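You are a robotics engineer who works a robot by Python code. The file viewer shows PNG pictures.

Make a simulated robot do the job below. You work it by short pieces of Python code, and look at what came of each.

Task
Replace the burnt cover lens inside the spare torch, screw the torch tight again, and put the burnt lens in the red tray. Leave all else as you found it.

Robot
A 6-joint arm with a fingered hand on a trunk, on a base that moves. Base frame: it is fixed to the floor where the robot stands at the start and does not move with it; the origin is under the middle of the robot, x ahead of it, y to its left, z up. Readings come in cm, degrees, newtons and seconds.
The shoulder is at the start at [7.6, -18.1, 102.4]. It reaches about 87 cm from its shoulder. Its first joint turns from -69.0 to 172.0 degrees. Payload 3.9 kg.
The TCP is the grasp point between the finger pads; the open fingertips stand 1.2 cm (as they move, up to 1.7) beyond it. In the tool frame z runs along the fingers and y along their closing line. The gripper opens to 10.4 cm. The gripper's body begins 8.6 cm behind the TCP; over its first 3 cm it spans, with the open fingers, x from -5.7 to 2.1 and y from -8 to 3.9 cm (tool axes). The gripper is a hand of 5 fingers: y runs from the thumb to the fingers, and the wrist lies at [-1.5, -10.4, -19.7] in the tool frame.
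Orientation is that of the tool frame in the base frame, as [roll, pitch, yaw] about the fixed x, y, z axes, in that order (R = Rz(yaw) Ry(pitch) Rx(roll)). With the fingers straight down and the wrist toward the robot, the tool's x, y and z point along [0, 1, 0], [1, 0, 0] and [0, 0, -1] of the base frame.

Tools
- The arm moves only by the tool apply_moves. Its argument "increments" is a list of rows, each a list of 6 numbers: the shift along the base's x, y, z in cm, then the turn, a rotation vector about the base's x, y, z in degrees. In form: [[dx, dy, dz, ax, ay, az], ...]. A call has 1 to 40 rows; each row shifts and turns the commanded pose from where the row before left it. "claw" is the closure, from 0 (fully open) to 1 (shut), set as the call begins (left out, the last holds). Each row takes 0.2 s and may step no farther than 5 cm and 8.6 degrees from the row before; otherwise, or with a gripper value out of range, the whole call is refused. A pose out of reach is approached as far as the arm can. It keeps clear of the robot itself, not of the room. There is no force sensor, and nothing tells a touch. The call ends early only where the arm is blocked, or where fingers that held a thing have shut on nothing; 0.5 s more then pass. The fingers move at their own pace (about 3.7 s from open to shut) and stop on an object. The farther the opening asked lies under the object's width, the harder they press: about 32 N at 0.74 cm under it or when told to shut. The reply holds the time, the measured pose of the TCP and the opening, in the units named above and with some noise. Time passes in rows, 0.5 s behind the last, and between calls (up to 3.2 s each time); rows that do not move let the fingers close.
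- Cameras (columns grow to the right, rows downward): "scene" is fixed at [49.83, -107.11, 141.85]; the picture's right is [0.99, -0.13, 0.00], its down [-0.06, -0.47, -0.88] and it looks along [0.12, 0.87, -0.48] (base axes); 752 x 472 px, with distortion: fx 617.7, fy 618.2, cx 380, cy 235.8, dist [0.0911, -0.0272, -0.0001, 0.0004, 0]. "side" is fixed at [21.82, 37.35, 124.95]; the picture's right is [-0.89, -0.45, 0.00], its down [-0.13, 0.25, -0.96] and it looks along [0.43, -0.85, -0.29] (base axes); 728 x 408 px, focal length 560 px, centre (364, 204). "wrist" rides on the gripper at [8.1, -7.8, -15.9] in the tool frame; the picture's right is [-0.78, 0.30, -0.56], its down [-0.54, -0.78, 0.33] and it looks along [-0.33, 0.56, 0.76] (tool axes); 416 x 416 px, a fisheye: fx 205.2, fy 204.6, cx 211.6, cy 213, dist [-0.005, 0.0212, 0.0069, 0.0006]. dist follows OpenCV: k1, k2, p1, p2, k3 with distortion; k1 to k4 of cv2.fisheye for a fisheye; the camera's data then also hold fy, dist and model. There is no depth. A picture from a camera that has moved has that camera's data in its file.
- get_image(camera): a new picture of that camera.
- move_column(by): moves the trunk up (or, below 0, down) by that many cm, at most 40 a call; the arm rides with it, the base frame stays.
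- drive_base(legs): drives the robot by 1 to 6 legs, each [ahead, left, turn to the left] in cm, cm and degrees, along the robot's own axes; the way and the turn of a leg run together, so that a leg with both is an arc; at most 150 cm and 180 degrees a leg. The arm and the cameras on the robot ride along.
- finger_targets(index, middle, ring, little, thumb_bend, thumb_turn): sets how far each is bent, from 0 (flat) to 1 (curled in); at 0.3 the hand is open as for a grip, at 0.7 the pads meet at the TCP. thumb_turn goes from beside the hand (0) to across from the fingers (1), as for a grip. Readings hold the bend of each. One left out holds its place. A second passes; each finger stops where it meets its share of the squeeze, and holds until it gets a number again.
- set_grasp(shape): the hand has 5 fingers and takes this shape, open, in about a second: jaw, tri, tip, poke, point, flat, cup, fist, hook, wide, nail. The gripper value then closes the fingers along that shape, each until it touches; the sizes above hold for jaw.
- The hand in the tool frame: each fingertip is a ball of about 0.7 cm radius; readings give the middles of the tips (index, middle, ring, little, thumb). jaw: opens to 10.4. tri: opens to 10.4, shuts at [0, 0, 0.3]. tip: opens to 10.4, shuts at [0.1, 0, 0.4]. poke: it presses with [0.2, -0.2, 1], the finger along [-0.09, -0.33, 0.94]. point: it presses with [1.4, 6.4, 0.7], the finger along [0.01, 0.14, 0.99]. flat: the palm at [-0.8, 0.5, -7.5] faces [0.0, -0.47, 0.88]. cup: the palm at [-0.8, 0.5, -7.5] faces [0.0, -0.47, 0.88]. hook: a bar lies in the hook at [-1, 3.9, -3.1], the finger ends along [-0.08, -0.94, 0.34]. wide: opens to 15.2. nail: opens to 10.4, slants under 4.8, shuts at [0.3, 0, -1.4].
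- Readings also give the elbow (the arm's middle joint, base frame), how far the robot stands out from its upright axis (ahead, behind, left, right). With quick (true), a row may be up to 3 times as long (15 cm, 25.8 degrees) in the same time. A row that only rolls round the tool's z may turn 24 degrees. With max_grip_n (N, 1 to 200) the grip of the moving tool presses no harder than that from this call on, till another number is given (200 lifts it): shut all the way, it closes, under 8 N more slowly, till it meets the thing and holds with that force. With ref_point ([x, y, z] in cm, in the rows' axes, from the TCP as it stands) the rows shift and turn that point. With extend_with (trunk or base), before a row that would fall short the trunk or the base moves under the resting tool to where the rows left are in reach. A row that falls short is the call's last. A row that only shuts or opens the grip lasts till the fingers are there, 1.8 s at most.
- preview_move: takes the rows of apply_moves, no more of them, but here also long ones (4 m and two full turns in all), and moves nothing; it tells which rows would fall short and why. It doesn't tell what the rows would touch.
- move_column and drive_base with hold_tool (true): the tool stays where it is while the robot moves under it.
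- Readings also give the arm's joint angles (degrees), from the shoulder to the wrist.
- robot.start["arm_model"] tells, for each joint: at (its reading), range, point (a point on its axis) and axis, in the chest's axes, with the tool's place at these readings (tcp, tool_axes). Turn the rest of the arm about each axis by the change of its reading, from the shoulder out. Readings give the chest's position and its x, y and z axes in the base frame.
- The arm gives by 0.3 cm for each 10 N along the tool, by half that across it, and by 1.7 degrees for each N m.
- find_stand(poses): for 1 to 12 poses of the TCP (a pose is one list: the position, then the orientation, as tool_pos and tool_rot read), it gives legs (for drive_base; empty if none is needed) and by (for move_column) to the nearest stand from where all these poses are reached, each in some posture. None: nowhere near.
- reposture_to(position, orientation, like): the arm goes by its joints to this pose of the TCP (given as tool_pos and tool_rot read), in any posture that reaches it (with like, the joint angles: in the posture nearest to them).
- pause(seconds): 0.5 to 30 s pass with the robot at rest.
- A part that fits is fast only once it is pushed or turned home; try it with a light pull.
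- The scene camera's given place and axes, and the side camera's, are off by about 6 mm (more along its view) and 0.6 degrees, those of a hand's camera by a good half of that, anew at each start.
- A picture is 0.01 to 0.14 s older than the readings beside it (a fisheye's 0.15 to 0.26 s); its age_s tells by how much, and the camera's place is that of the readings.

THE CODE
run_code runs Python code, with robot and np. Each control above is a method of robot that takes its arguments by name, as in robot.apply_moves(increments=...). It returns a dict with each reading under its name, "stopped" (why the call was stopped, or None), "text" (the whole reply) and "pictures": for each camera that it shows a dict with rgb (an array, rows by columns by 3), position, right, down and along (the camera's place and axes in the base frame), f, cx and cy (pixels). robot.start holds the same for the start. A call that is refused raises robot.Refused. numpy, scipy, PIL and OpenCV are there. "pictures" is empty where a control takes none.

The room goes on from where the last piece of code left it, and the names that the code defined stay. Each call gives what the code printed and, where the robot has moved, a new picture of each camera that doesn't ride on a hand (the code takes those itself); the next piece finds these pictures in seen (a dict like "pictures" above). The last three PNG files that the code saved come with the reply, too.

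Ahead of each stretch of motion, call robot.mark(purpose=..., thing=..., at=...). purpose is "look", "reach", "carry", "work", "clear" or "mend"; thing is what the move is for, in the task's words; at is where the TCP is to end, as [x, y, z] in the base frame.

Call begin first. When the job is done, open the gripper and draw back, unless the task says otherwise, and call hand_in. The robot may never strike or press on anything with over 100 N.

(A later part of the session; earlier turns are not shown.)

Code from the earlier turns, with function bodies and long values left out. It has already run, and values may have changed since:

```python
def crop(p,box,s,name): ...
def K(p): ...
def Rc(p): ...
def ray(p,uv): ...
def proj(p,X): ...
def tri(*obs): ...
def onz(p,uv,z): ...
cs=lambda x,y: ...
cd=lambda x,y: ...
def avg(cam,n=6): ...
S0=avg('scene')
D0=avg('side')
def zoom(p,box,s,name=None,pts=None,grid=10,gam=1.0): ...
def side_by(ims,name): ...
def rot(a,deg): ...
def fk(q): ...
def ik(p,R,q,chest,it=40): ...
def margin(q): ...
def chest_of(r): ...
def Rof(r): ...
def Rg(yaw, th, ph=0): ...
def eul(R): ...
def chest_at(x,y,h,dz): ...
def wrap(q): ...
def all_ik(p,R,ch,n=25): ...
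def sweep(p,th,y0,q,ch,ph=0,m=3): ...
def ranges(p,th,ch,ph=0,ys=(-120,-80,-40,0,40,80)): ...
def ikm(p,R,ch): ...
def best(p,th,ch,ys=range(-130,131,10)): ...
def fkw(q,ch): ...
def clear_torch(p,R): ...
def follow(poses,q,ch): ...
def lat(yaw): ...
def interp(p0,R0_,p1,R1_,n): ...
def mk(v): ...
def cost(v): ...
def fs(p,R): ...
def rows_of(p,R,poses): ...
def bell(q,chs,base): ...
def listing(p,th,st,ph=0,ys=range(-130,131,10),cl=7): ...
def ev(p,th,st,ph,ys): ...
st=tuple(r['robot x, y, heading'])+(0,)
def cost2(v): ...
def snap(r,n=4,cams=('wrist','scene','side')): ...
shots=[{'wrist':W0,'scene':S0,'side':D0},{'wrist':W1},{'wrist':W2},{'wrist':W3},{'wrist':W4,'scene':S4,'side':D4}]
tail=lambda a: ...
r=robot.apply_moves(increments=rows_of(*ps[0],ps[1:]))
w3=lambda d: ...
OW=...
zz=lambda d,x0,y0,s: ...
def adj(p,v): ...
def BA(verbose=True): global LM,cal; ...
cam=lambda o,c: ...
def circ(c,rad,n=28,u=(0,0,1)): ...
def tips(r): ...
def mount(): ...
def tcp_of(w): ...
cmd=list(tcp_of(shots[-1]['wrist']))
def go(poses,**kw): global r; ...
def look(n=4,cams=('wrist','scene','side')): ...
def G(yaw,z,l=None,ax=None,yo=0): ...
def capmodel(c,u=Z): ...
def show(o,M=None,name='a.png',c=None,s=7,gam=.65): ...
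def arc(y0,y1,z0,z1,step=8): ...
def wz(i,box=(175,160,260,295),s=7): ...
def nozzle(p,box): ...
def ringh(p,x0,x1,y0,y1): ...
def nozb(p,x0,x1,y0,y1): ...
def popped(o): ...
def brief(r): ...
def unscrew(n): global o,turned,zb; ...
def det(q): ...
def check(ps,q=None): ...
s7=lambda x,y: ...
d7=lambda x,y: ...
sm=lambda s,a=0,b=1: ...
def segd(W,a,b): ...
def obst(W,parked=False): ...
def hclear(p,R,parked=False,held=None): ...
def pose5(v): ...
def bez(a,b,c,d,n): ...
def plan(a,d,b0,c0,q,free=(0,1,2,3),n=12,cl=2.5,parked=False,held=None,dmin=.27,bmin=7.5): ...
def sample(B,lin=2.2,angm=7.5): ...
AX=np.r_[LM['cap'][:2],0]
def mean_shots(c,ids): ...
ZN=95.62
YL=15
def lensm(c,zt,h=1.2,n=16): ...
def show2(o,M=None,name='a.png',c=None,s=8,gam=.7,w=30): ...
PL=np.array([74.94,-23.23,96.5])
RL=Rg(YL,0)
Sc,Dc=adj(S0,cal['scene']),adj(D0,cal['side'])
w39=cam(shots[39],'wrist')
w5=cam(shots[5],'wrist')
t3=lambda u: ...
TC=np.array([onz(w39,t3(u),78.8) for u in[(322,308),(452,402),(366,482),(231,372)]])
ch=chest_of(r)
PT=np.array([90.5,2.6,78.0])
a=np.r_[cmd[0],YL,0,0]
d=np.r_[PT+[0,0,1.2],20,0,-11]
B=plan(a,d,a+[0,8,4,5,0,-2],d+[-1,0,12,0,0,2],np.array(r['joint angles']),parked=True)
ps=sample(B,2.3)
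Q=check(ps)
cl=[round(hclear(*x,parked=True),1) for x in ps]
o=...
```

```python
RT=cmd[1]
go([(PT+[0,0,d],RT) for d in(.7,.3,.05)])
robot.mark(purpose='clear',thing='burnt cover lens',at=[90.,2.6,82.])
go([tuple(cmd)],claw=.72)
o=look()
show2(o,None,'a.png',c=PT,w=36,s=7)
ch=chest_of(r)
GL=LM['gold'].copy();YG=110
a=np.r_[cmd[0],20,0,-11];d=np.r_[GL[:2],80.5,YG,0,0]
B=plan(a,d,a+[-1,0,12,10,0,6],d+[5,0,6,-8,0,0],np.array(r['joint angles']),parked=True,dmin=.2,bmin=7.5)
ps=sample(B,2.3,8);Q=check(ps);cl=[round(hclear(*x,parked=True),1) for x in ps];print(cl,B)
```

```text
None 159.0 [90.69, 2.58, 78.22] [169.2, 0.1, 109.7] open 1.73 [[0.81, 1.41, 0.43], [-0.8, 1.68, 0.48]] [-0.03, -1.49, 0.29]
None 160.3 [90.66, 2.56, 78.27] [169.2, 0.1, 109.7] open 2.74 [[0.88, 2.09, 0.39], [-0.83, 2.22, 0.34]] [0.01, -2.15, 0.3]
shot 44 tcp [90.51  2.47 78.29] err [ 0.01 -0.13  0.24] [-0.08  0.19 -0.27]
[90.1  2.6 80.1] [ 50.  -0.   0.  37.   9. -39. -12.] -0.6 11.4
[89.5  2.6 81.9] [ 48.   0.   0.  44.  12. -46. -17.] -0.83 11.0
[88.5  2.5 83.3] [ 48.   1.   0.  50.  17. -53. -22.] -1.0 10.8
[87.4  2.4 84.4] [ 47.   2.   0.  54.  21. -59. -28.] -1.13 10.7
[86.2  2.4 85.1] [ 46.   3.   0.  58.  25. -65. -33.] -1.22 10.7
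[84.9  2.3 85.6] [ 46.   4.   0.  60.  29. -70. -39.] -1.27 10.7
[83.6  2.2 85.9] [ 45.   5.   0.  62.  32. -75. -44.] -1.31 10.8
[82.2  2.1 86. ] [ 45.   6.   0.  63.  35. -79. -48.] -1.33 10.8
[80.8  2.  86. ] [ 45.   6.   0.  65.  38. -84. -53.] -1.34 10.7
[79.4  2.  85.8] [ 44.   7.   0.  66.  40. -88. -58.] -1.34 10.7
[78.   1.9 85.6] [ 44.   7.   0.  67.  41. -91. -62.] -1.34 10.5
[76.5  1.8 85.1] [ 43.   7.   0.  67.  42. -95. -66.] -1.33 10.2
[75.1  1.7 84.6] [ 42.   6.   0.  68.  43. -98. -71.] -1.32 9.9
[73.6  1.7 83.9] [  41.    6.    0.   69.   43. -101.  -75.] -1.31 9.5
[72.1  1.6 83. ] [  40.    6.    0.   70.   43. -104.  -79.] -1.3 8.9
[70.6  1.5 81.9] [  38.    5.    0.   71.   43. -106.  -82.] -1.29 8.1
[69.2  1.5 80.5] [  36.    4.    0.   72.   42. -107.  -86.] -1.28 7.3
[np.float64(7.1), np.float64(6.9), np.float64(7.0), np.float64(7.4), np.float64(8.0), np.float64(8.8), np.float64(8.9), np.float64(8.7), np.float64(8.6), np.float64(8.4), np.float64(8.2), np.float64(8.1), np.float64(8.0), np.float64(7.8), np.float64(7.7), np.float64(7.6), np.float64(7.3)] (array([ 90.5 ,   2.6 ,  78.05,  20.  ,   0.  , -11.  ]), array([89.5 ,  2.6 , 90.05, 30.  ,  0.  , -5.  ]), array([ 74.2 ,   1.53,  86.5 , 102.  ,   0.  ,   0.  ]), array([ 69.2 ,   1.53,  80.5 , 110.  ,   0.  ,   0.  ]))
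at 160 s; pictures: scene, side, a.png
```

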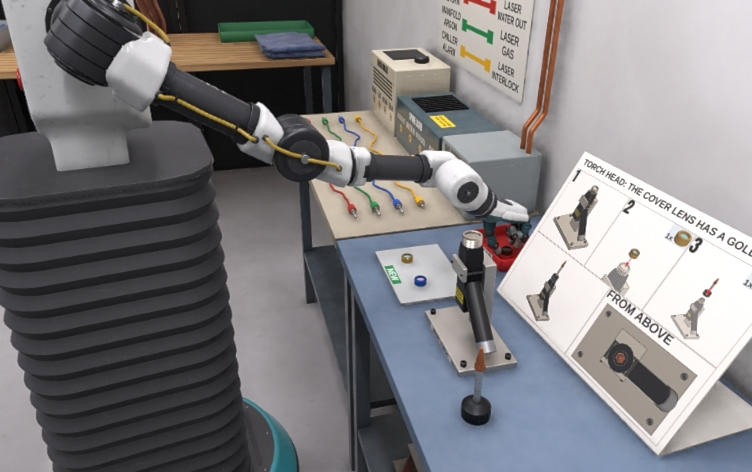

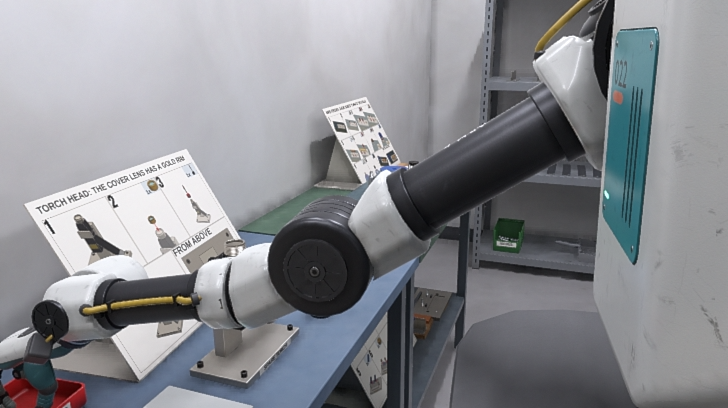

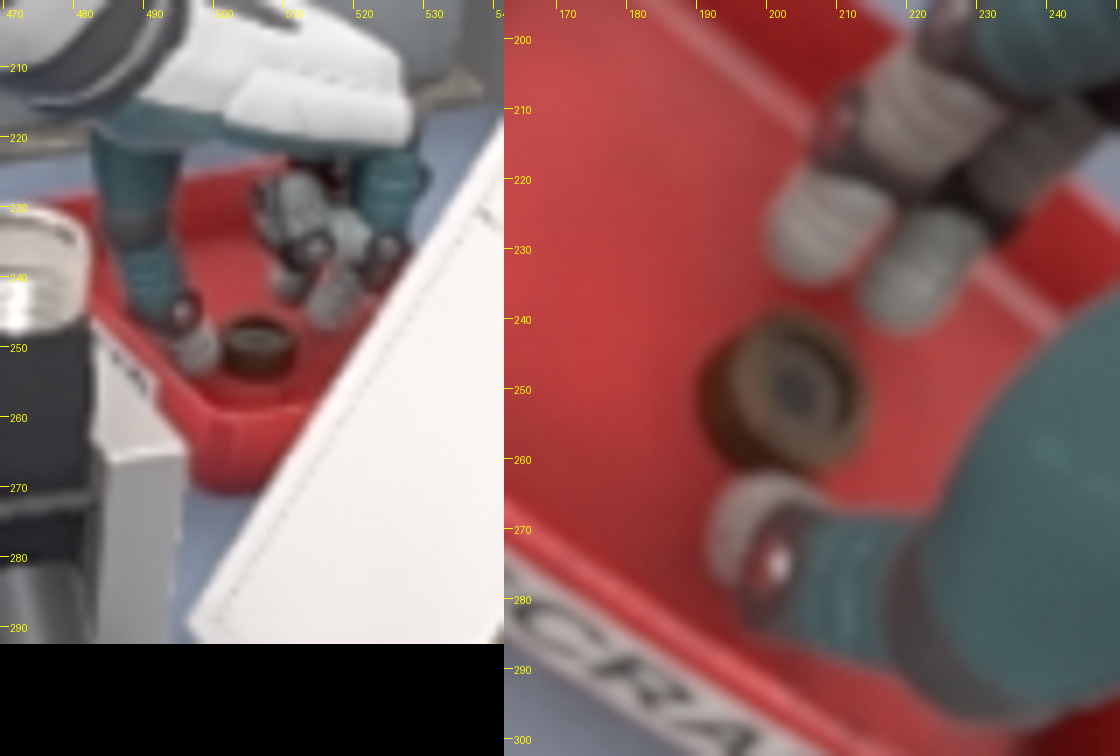

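```python
YG=115
d=np.r_[GL[:2],80.0,YG,0,0]
ps=sample((a,a+[0,0,12,10,0,6],d+[5,0,6,-10,0,0],d),2.3,8);Q=follow(ps+[(np.r_[GL[:2],78],Rg(YG,0))],np.array(r['joint angles']),ch)
print(min(margin(q) for q in Q),[round(bell(q,ch,st),1) for q in Q[-4:]])
robot.mark(purpose='reach',thing='new cover lens with the gold rim',at=[float(GL[0]),float(GL[1]),78.2])
go(ps,claw=.64)
o=look()
show2(o,np.vstack([lensm(GL,GL[2]+.6),tips(r)]),'a.png',c=GL+[0,0,1],w=32,s=9)
zoom(o['wrist'],(0,0,416,416),3,'b.png',grid=0)
```

```text
6.9234267853763924 [np.float64(9.3), np.float64(8.6), np.float64(7.8), np.float64(7.7)]
None 164.9 [69.16, 1.62, 80.09] [179.8, 0.3, -155.5] open 3.69 [[0.9, 2.59, 0.38], [-0.85, 2.48, 0.33]] [0.05, -2.68, 0.37]
shot 45 tcp [69.08  1.72 80.17] err [-0.12  0.19  0.17] [ 0.2  -0.04 -0.54]
at 165 s; pictures: scene, side, a.png, b.png
```

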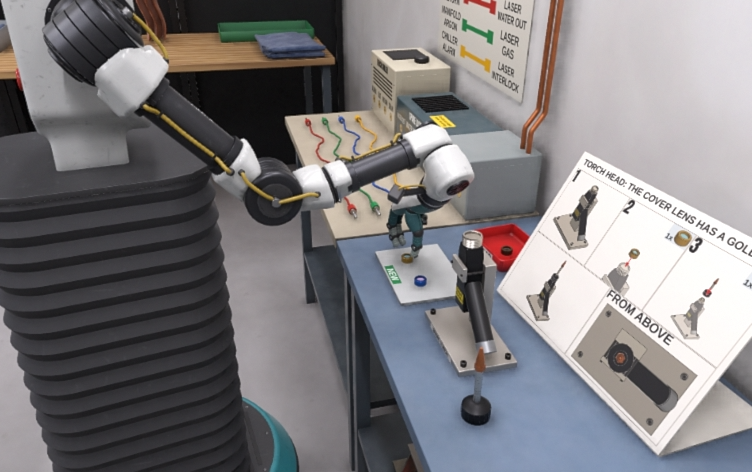

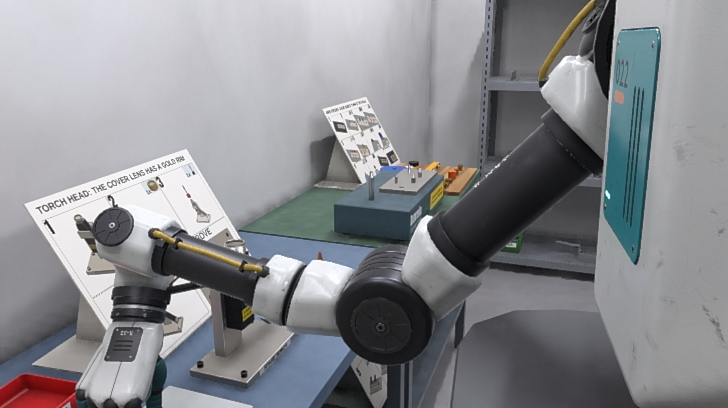

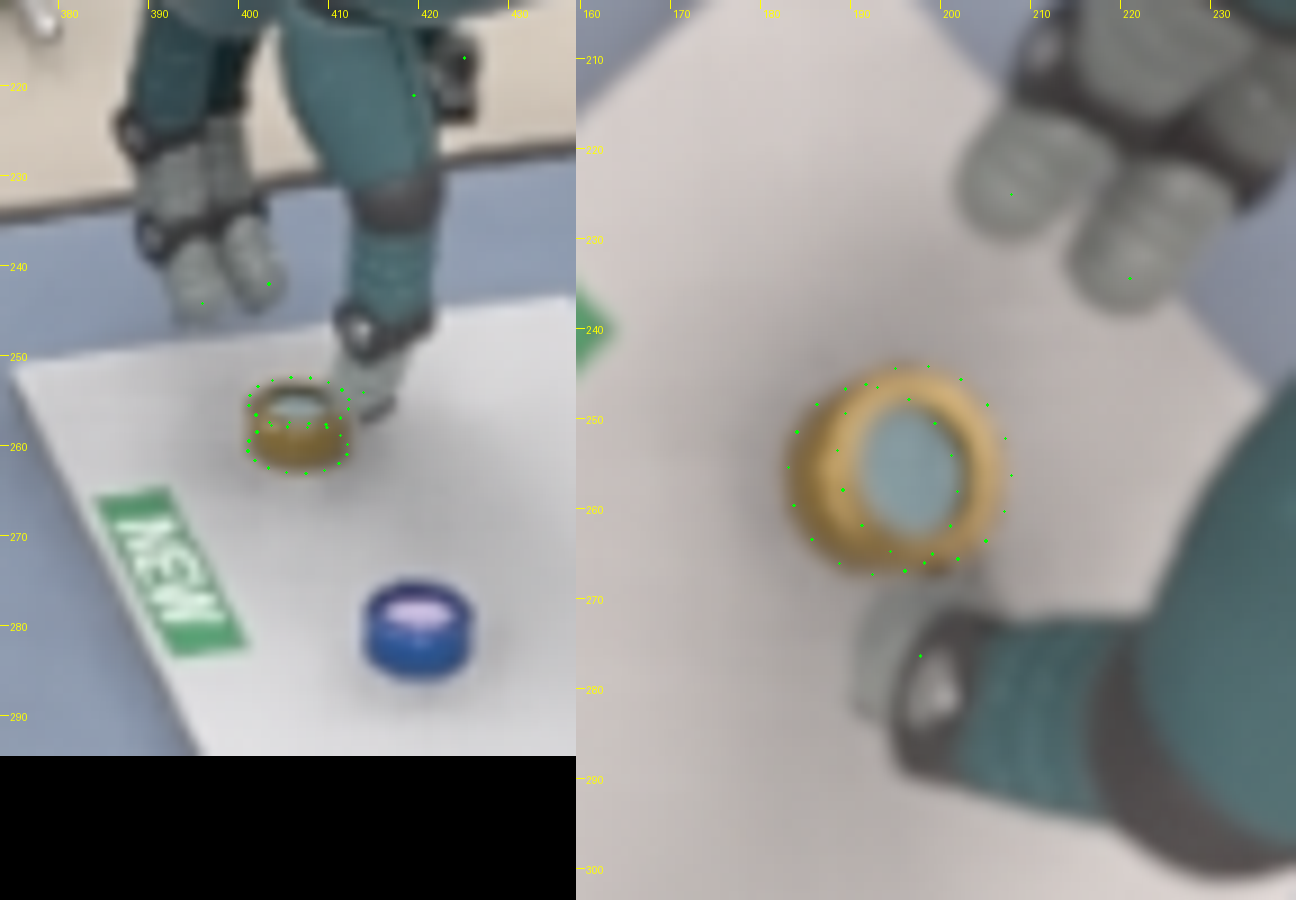

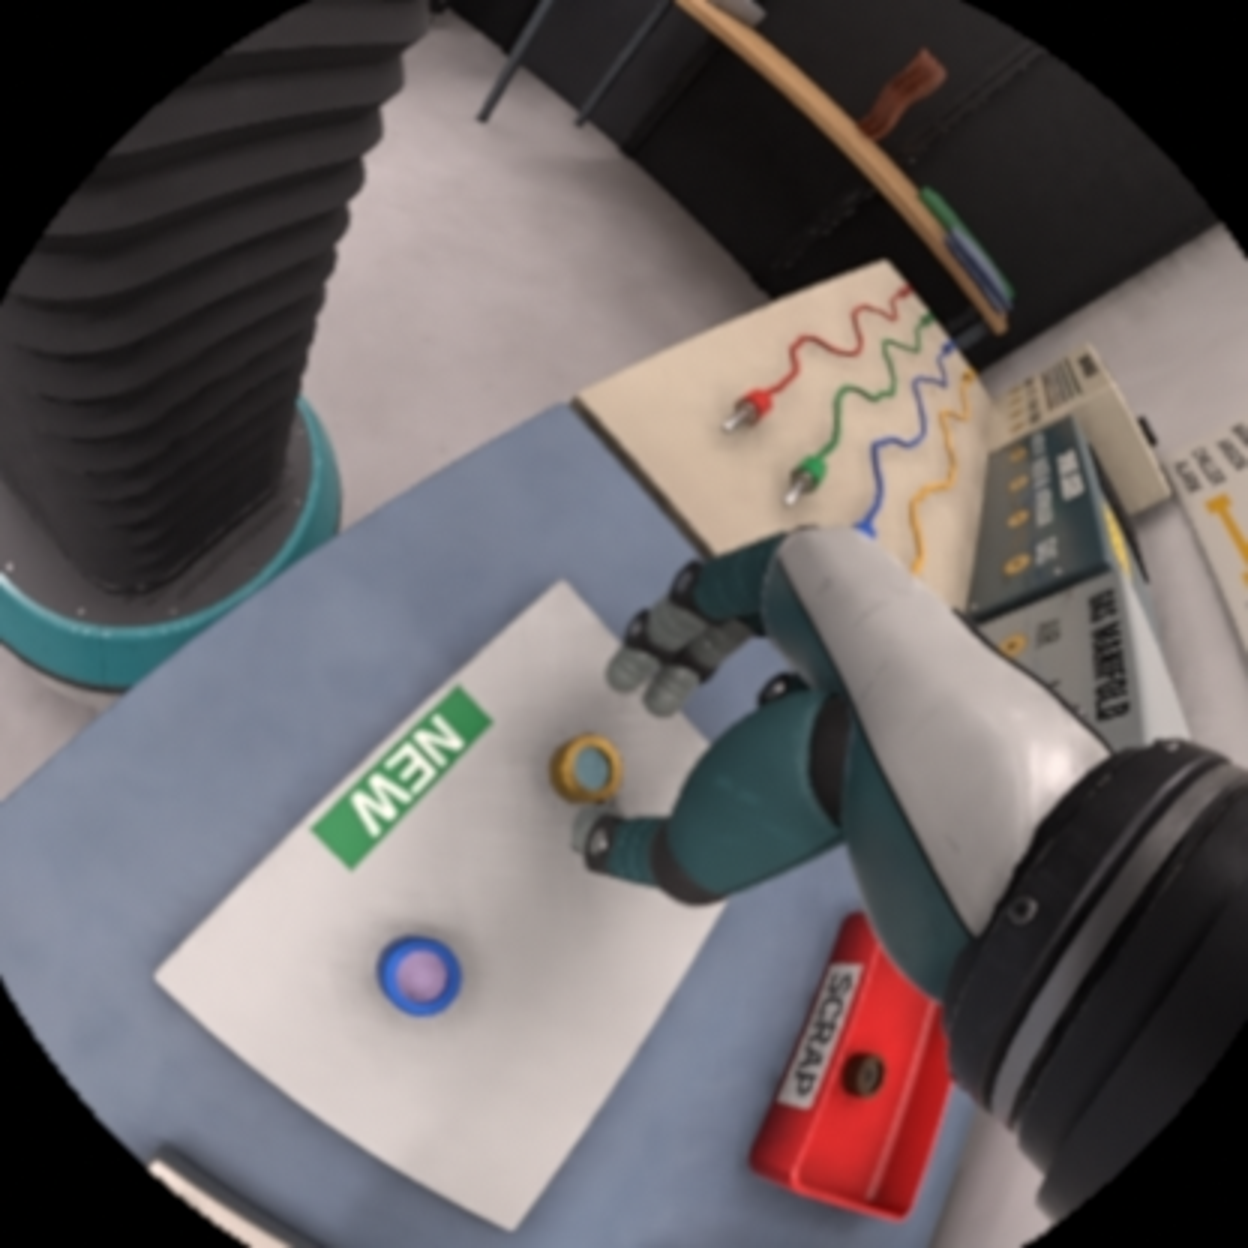

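```python
OW[45]=w3(dict(mFL=(562,578),mFR=(153,976),mBR=(513,1232),blue=(419,976),gold=(586.5,769)))
OW[43]=w3(dict(mBL=(153,961),cBL=(762,1129)))
BA()
Sc,Dc=adj(S0,cal['scene']),adj(D0,cal['side'])
def intool(i,X):
    p,R=tcp_of(shots[i]['wrist']);return R.T@(np.array(X)-p)
def wtool(i,uv,zt):
    p,R=tcp_of(shots[i]['wrist']);o_,d=ray(cam(shots[i],'wrist'),uv);o_=R.T@(o_-p);d=R.T@d;return o_+d*(zt-o_[2])/d[2]
print(intool(45,LM['gold']),wtool(45,t3((586.5,769)),2.6),wtool(45,t3((586.5,769)),2.8))
side_by([zoom(shots[i]['wrist'],(178,236,222,272),12,gam=.8) for i in(39,45,40)],'a.png')
```

```text
0 rms 0.33 {'mFR': [-0.7, -0.0], 'tip': [0.8, -0.4]}
1 rms 0.31 {'cap': [0.1, 0.7]}
2 rms 0.53 {'cBL': [0.5, 0.7], 'gold': [0.3, 0.7], 'cap': [0.5, 1.6]}
3 rms 0.38 {'mFR': [-1.0, 0.2], 'cap': [-0.4, 0.9], 'tip': [-0.0, -0.8]}
4 rms 0.42 {'gold': [-0.1, 1.0], 'mFL': [-0.3, 1.2], 'cap': [-0.4, 0.9]}
5 rms 0.38 {'cBR': [-0.7, -0.8], 'gold': [0.8, 0.2]}
6 rms 0.3 {'cTR': [-0.5, 0.8]}
7 rms 0.29 {}
10 rms 2.91 {'cTL': [5.3, 3.5], 'bFL': [0.5, -2.2], 'bFR': [-3.6, -1.1], 'bBR': [-2.0, 0.7], 'mFL': [5.1, -3.6], 'mBL': [5.3, -1.3], 'mBR': [2.5, 0.1], 'mFR': [0.6, -3.0], 'gold': [4.3, -2.4], 'blue': [2.8, -2.0], 'cap': [-1.5, 0.0]}
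35 rms 0.54 {'bFR': [0.4, 0.8], 'bFL': [-0.7, 0.5], 'cBR': [0.3, 0.8]}
39 rms 0.4 {'cTL': [-0.0, -0.9], 'mFR': [-0.7, -0.4]}
45 rms 0.26 {}
43 rms 0.49 {'cBL': [0.9, -0.2]}
S rms 0.21 {}
D rms 0.18 {}
{'wrist': array([-0.06,  0.01, -0.01, -0.16,  0.21, -0.02]), 'scene': array([-0.18, -0.04,  0.55,  0.12, -0.28, -0.31]), 'side': array([-0.26,  0.22,  0.12,  0.05, -0.38,  0.23])} [0.03 0.04 0.05 0.03 0.03 0.04]
bBL [ 78.14 -16.96  77.77] [0.04 0.04 0.07]
bBR [ 80.06 -31.35  77.78] [0.05 0.04 0.07]
bFL [ 70.61 -17.91  77.78] [0.03 0.03 0.07]
bFR [ 72.49 -32.35  77.79] [0.04 0.04 0.07]
blue [70.29 -7.43 77.56] [0.04 0.04 0.09]
cBL [ 84.33 -10.93  76.71] [0.04 0.04 0.08]
cBR [ 93.71 -51.85  76.73] [0.08 0.06 0.08]
cTL [ 98.85  -7.55 102.73] [0.07 0.05 0.07]
cTR [108.22 -48.41 102.74] [0.17 0.12 0.08]
cap [ 75.13 -23.2   95.93] [0.03 0.02 0.08]
gold [69.17  1.51 77.55] [0.04 0.06 0.09]
mBL [76.89  7.93 76.83] [0.04 0.04 0.08]
mBR [ 79.31 -11.84  76.85] [0.04 0.03 0.07]
mFL [63.09  6.15 76.84] [0.04 0.06 0.07]
mFR [ 65.54 -13.54  76.85] [0.03 0.03 0.07]
tip [ 75.11 -23.2  106.98] [0.03 0.02 0.06]
[ 0.01 -0.24  2.62] [ 0.02 -0.25  2.6 ] [-0.07 -0.17  2.8 ]
at 165 s; pictures: a.png
```

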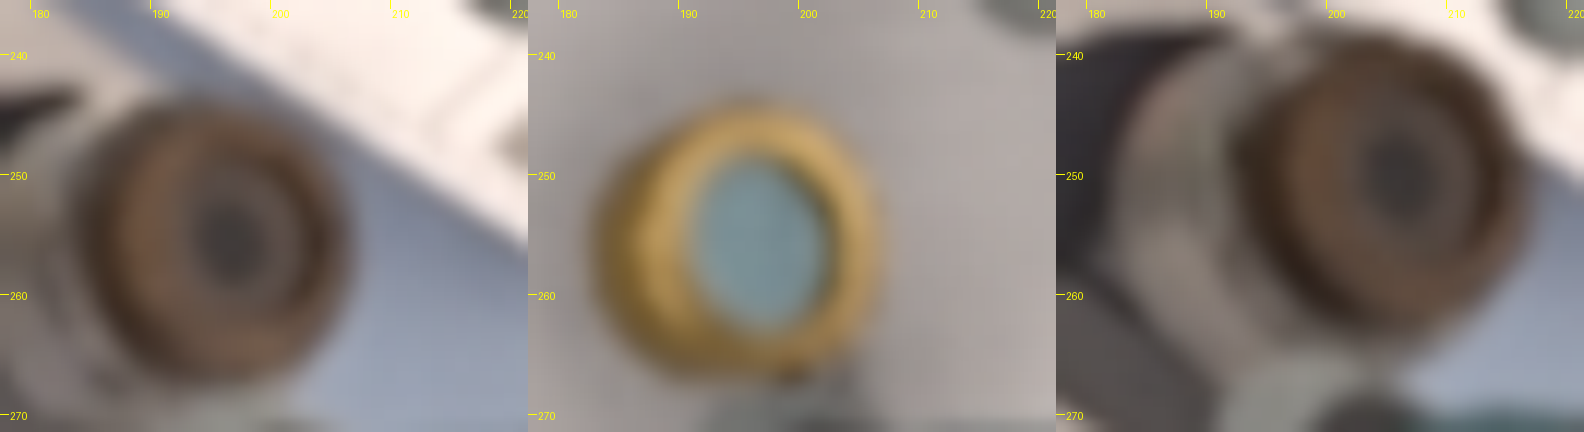

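```python
del OW[10];BA(False);print(LM['cap'],LM['gold'],LM['mFL'])
Sc,Dc=adj(S0,cal['scene']),adj(D0,cal['side'])
RG=cmd[1];PG=np.r_[cmd[0][:2]+[.1,-.2],78.08]
go([(PG+[0,0,d],RG) for d in(1.2,.6,.25,0)],claw=.68)
o1=look()
go([(PG,RG)],claw=1,max_grip_n=8)
o=look()
side_by([zoom(shots[i]['wrist'],(184,222,228,275),9,gam=.8) for i in(40,-2,41,-1)],'a.png')
side_by([zoom(shots[i]['scene'],(385,235,430,275),14,gam=.8) for i in(-2,-1)],'b.png')
```

```text
[ 75.11 -23.19  95.88] [69.22  1.54 77.49] [63.13  6.18 76.79]
None 166.0 [69.27, 1.49, 78.32] [179.8, 0.3, -155.5] open 3.45 [[0.87, 2.46, 0.36], [-0.91, 2.43, 0.43]] [0.01, -2.39, 0.32]
shot 46 tcp [69.34  1.53 78.27] err [0.04 0.21 0.19] [ 0.21  0.01 -0.61]
None 167.5 [69.26, 1.48, 78.32] [179.8, 0.3, -155.5] open 1.54 [[1.06, 1.39, 0.43], [-0.98, 1.55, 0.44]] [-0.01, -1.68, 0.26]
shot 47 tcp [69.32  1.53 78.27] err [0.03 0.2  0.19] [ 0.2  -0.03 -0.61]
at 168 s; pictures: scene, side, a.png, b.png
```

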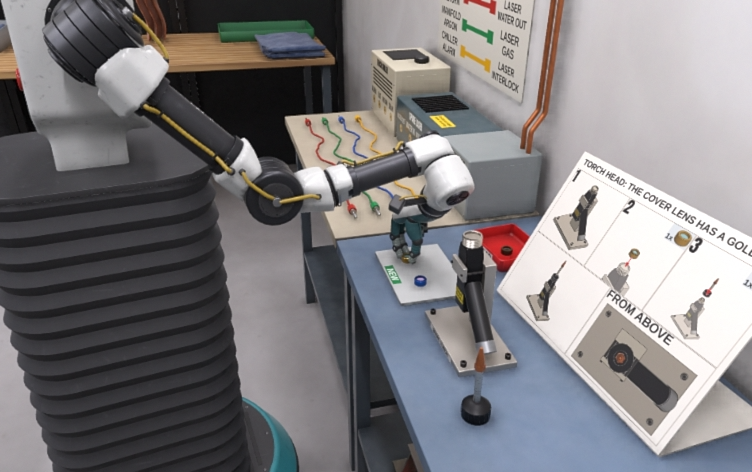

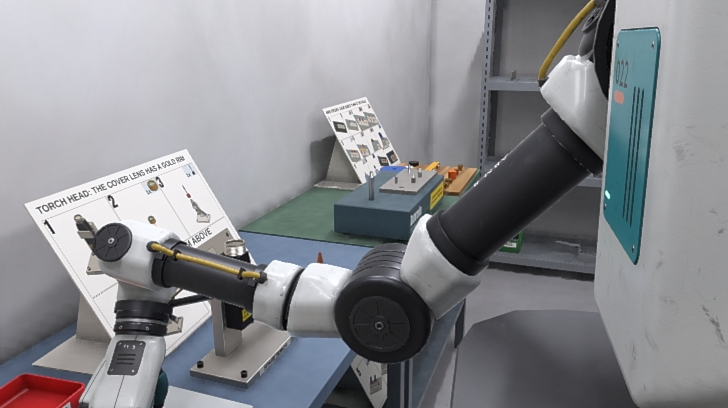

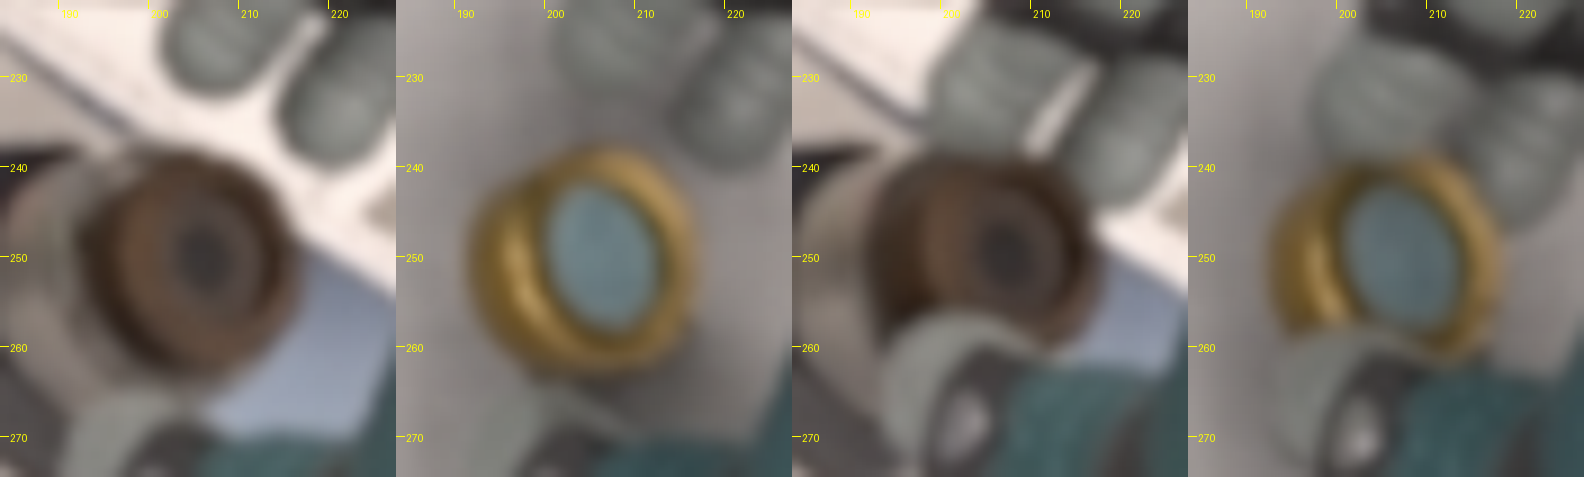

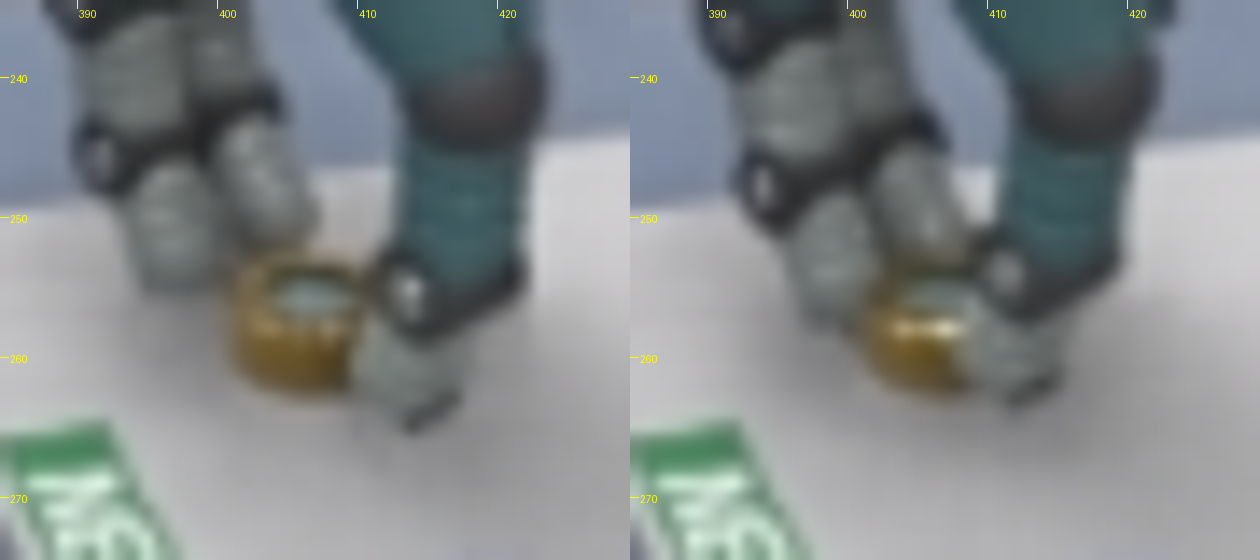

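```python
robot.mark(purpose='carry',thing='new cover lens with the gold rim',at=[float(v) for v in PL+[.15,0,.2]])
go([(PG+[0,0,d],RG) for d in(.4,1.0,1.8)])
o=look()
side_by([zoom(shots[i]['wrist'],(184,222,228,275),9,gam=.8) for i in(40,-2,-1)]+[zoom(o['scene'],(385,225,430,275),9,gam=.8)],'a.png')
ch=chest_of(r)
a=np.r_[cmd[0],YG,0,0];d=np.r_[PL+[0,0,1.7],YL,0,0]
B=plan(a,d,a+[3,0,14,-10,0,0],d+[0,6,7,25,0,0],np.array(r['joint angles']),parked=True,held=1.8,bmin=8)
ps=sample(B,2.3,8);Q=check(ps);cl=[round(hclear(*x,parked=True,held=1.8),1) for x in ps];print(cl,B)
```

```text
None 168.6 [69.23, 1.39, 80.02] [179.9, 0.3, -155.5] open 1.6 [[0.84, 1.38, 0.38], [-0.98, 1.55, 0.44]] [-0.01, -1.68, 0.26]
shot 48 tcp [69.31  1.44 80.05] err [0.01 0.12 0.17] [ 0.16 -0.1  -0.54]
[69.8  1.2 81.9] [  38.    5.    0.   71.   43. -109.  -87.] -1.26 8.1
[70.2  0.8 83.8] [  38.    6.    0.   75.   45. -110.  -81.] -1.25 8.4
[70.7  0.3 85.6] [  38.    7.    0.   78.   46. -110.  -76.] -1.23 8.8
[71.1 -0.5 87.3] [  37.    9.    0.   82.   48. -110.  -71.] -1.21 9.2
[71.5 -1.3 88.9] [  37.   11.    0.   85.   49. -110.  -66.] -1.19 9.6
[71.8 -2.3 90.4] [  37.   13.    0.   88.   51. -109.  -60.] -1.15 10.1
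[72.2 -3.4 91.8] [  37.   15.    0.   90.   52. -108.  -55.] -1.12 10.7
[72.5 -4.5 93.1] [  36.   17.    0.   93.   53. -107.  -50.] -1.08 11.3
[72.8 -5.8 94.4] [  36.   19.    0.   95.   54. -106.  -45.] -1.05 12.0
[73.1 -7.1 95.5] [  35.   22.    0.   97.   54. -104.  -40.] -1.01 12.7
[73.3 -8.4 96.5] [  35.   24.    0.   99.   55. -103.  -35.] -0.96 13.4
[73.6 -9.8 97.4] [  34.   27.    0.  101.   55. -101.  -30.] -0.92 14.2
[ 73.8 -11.2  98.3] [  33.   29.    0.  103.   55. -100.  -25.] -0.88 14.8
[ 74.  -12.7  99. ] [ 32.  32.   0. 104.  54. -98. -21.] -0.84 15.5
[ 74.2 -14.2  99.5] [ 31.  34.   0. 105.  53. -96. -16.] -0.79 16.1
[ 74.4 -15.8 100. ] [ 30.  37.   0. 106.  53. -95. -11.] -0.75 16.7
[ 74.6 -17.3 100.2] [ 29.  39.   0. 107.  51. -93.  -6.] -0.71 17.3
[ 74.7 -18.9 100.2] [ 27.  41.   0. 108.  50. -91.  -1.] -0.67 17.7
[ 74.9 -20.4 100. ] [ 26.  43.   0. 108.  48. -89.   3.] -0.64 18.0
[ 74.9 -21.9  99.3] [ 23.  44.   0. 108.  46. -87.   8.] -0.61 18.3
[ 74.9 -23.2  98.2] [ 21.  45.   0. 108.  43. -85.  12.] -0.6 18.3
[np.float64(7.7), np.float64(7.9), np.float64(8.2), np.float64(8.6), np.float64(9.0), np.float64(9.5), np.float64(10.1), np.float64(10.7), np.float64(10.4), np.float64(9.8), np.float64(9.2), np.float64(8.4), np.float64(7.4), np.float64(6.5), np.float64(5.6), np.float64(4.8), np.float64(3.7), np.float64(2.6), np.float64(1.4), np.float64(0.2), np.float64(-1.1)] (array([ 69.3 ,   1.33,  79.88, 115.  ,   0.  ,   0.  ]), array([72.6 ,  1.4 , 93.39, 96.78,  0.  ,  0.  ]), array([ 75.01, -17.22, 105.1 ,  38.36,   0.  ,   0.  ]), array([ 74.94, -23.23,  98.2 ,  15.  ,   0.  ,   0.  ]))
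at 169 s; pictures: scene, side, a.png
```

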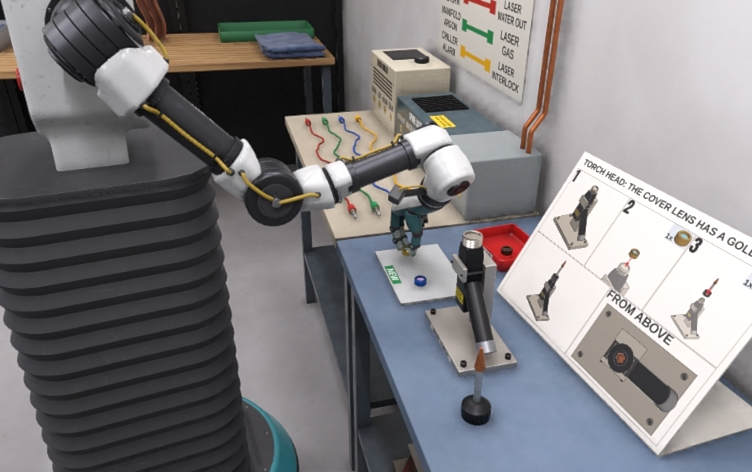

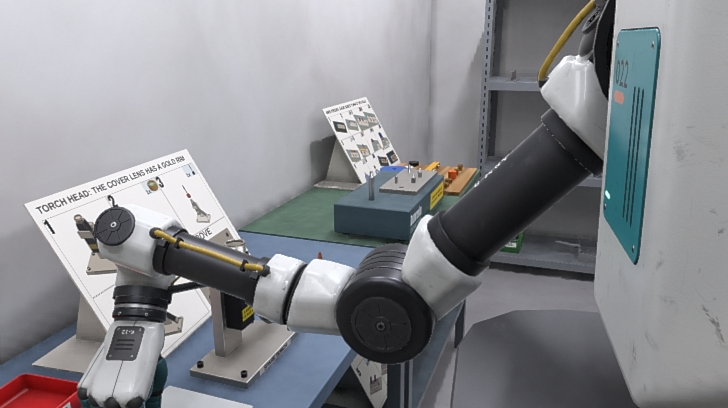

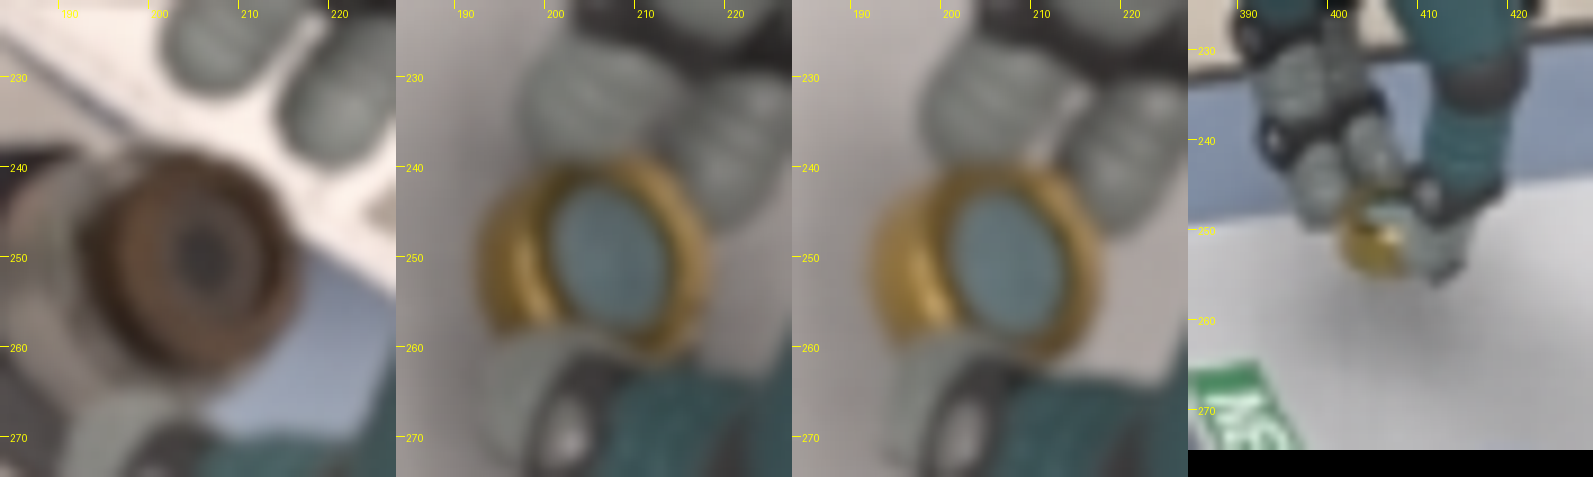

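```python
go(ps+[(PL+[0,0,1.3],RL)])
o=look(6)
def ring_at(z,rad=1.15,n=20,c=None): return circ(np.r_[AX[:2] if c is None else c[:2],z],rad,n)
def two(o,M=None,name='a.png',s=16,gam=.8):
    side_by([zoom(o['scene'],(452,208,494,252),s,gam=gam,pts=None if M is None else proj(Sc,M)),zoom(o['side'],(213,215,255,259),s,gam=gam,pts=None if M is None else proj(Dc,M))],name)
two(o,np.vstack([ring_at(ZN,1.55,28),ring_at(96.5),ring_at(97.7)]))
two(o,None,'b.png')
side_by([zoom(shots[i]['wrist'],(174,222,228,278),9,gam=.8) for i in(40,-2,-1)],'c.png')
```

```text
None 173.4 [74.92, -23.24, 97.89] [179.8, 0.2, 104.4] open 1.54 [[0.98, 1.3, 0.41], [-0.98, 1.55, 0.44]] [-0.01, -1.68, 0.26]
shot 49 tcp [ 75.02 -23.18  97.96] err [0.08 0.05 0.16] [-0.06 -0.16 -0.53]
at 173 s; pictures: scene, side, a.png, b.png, c.png
```

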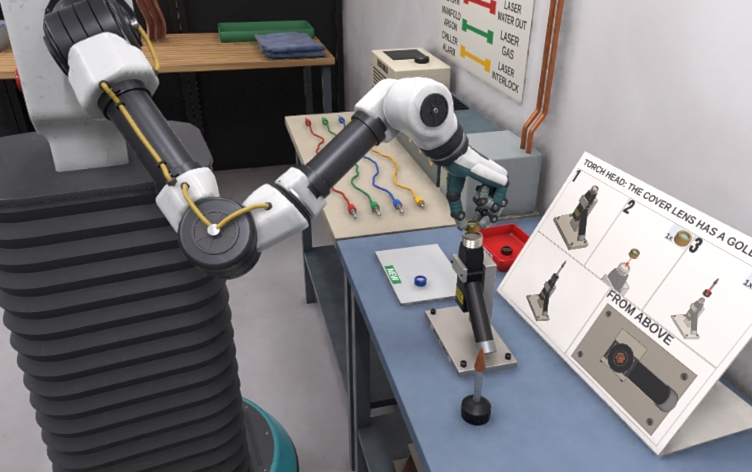

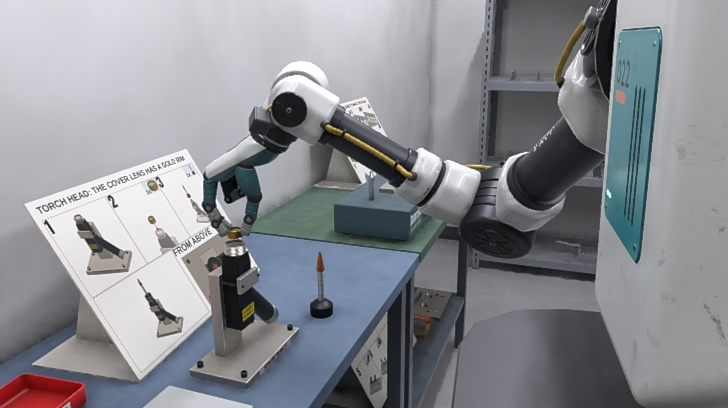

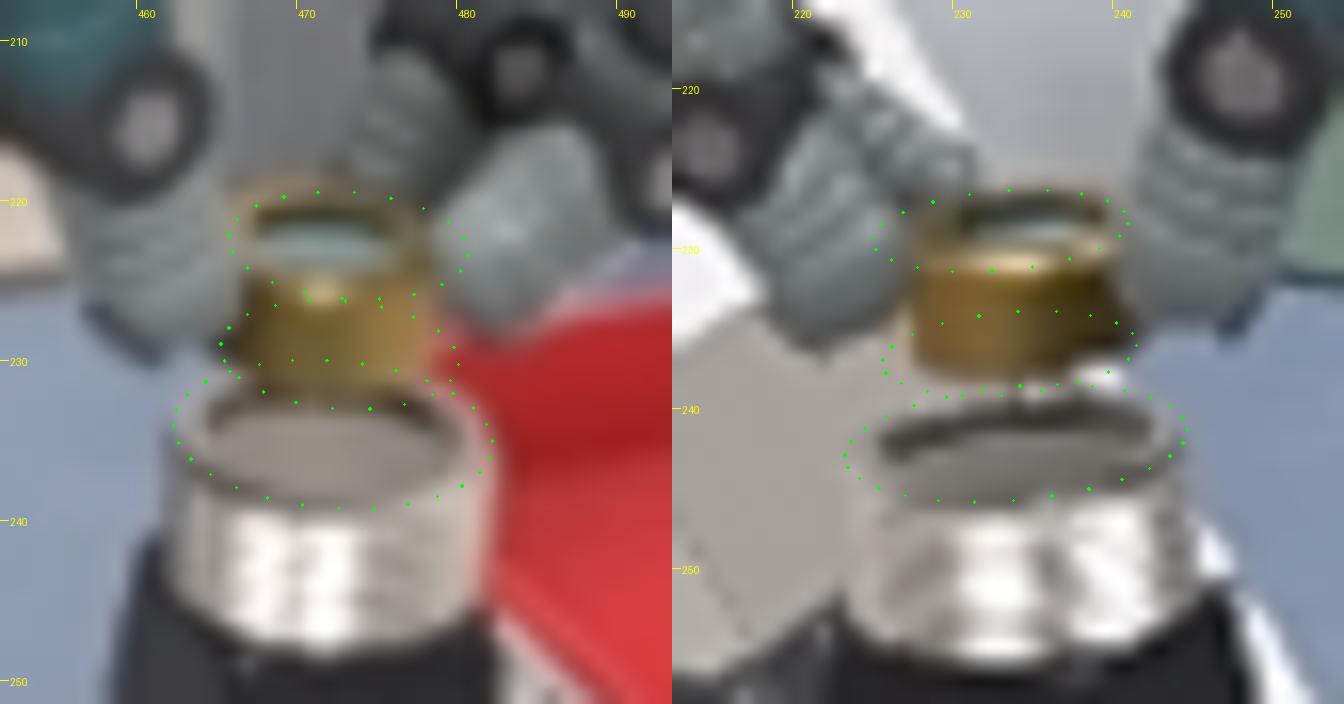

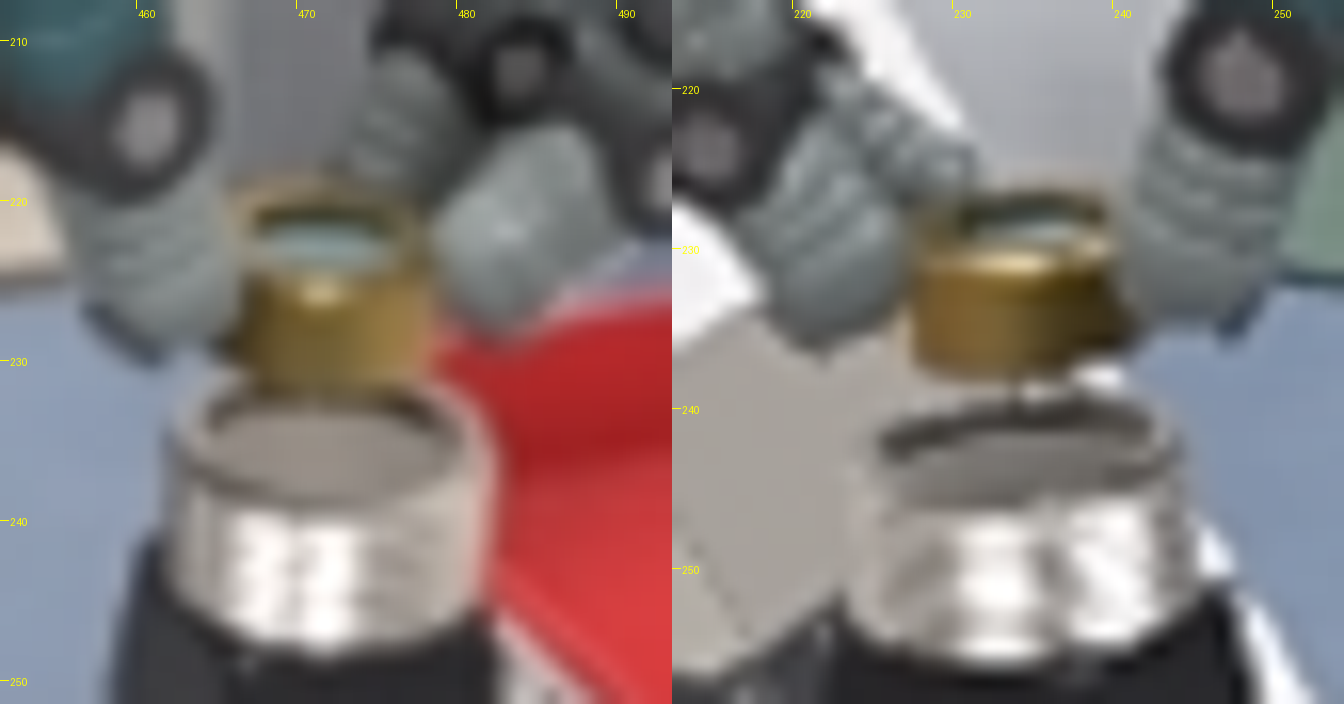

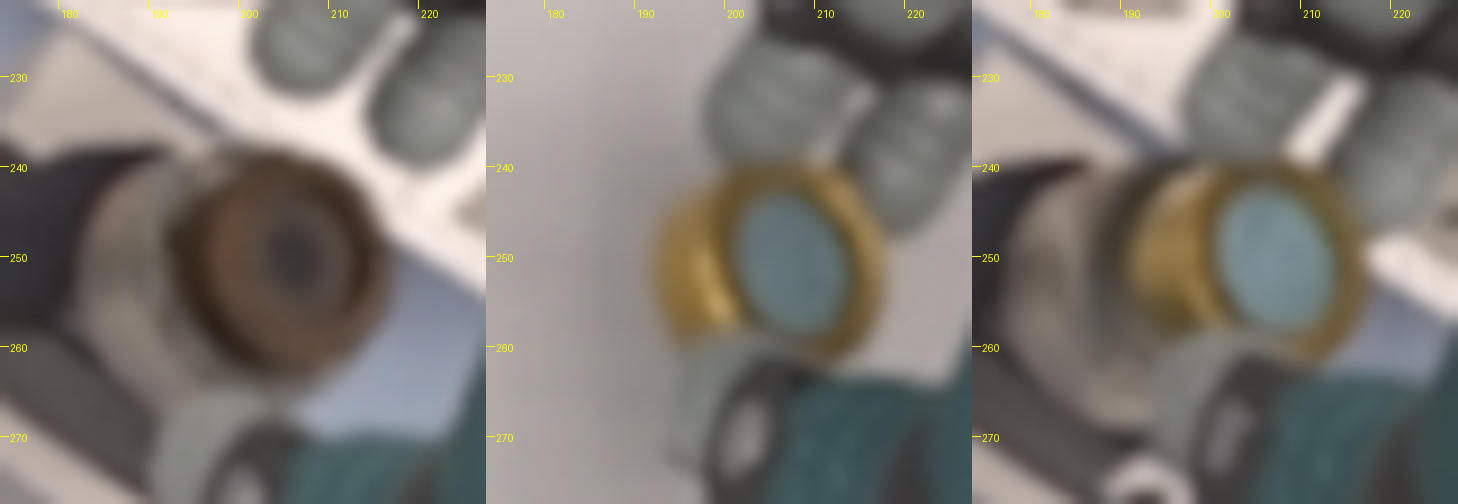

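```python
PS=PL+[.24,.02,0]
go([(PS+[0,0,.9],RL),(PS+[0,0,.6],RL)])
o=look(6)
two(o,np.vstack([ring_at(ZN,1.55,28),ring_at(95.9,1.1),ring_at(97.05,1.1)]))
```

```text
None 174.2 [75.27, -23.27, 97.31] [179.8, 0.3, 104.5] open 1.44 [[0.91, 1.37, 0.35], [-0.98, 1.55, 0.44]] [0.07, -1.69, 0.28]
shot 50 tcp [ 75.19 -23.27  97.33] err [ 0.01 -0.06  0.23] [-0.16 -0.08 -0.44]
at 174 s; pictures: scene, side, a.png
```

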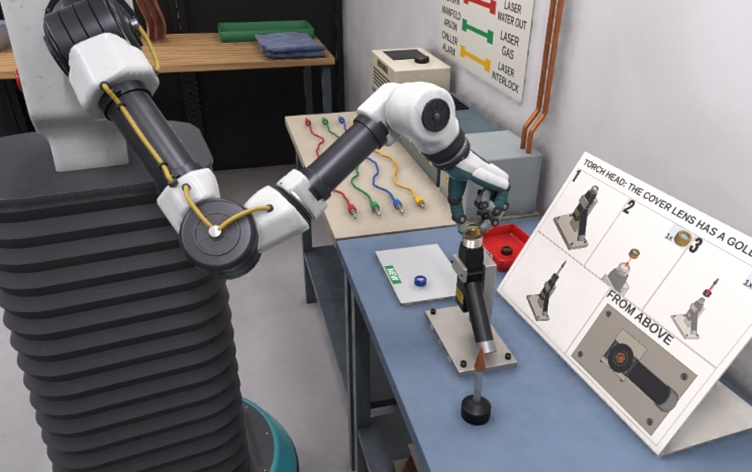

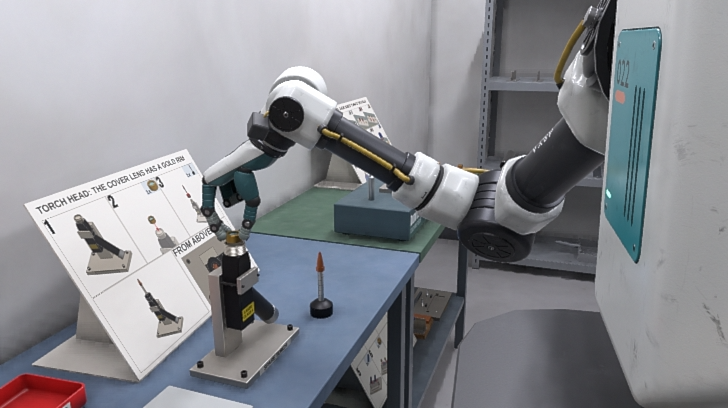

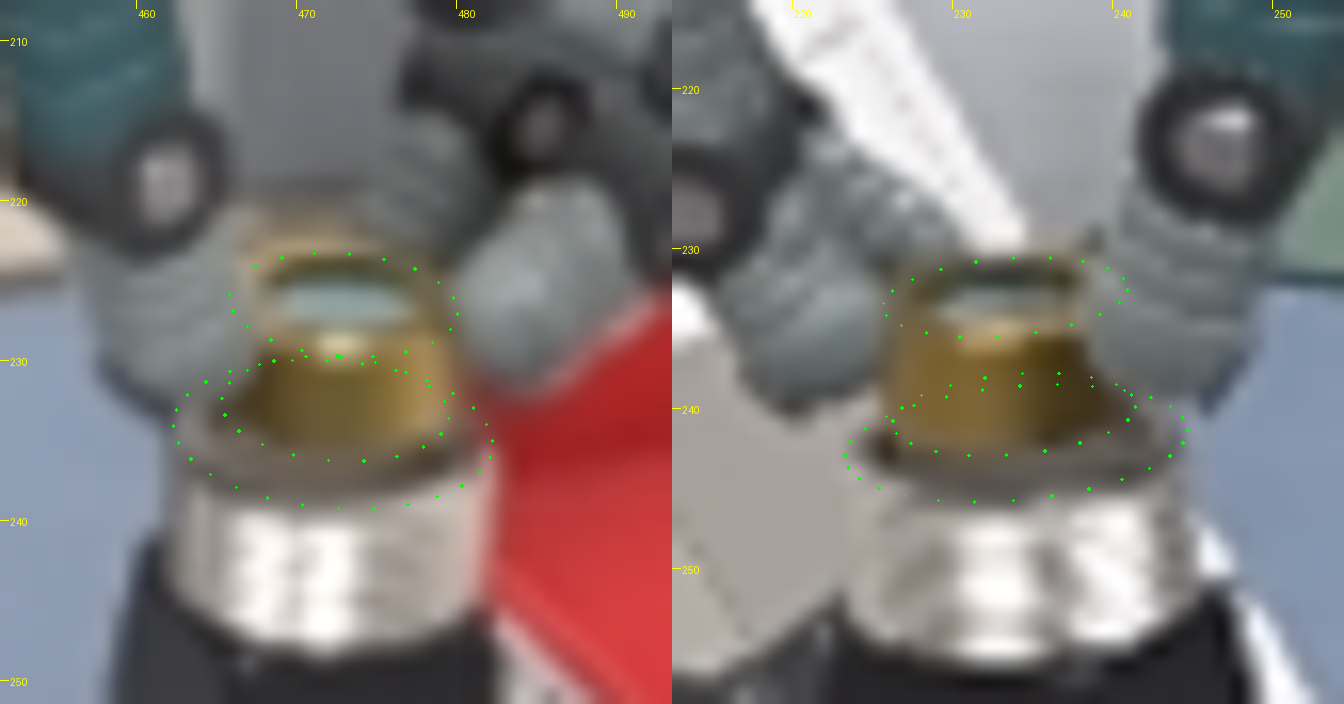

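```python
PS=PS+[-.03,0,0]
go([(PS+[0,0,d],RL) for d in(.35,.15,0,-.12)])
o=look(6)
two(o,np.vstack([ring_at(ZN,1.55,28),ring_at(96.44,1.1)]))
two(shots[41],np.vstack([ring_at(ZN,1.55,28),ring_at(96.44,1.1)]),'b.png')
```

```text
None 175.2 [75.2, -23.2, 96.67] [179.7, 0.3, 104.5] open 1.43 [[0.89, 1.48, 0.31], [-0.9, 1.42, 0.26]] [0.07, -1.69, 0.28]
shot 51 tcp [ 75.24 -23.22  96.61] err [ 0.09 -0.01  0.23] [-0.04 -0.23 -0.46]
at 175 s; pictures: scene, side, a.png, b.png
```

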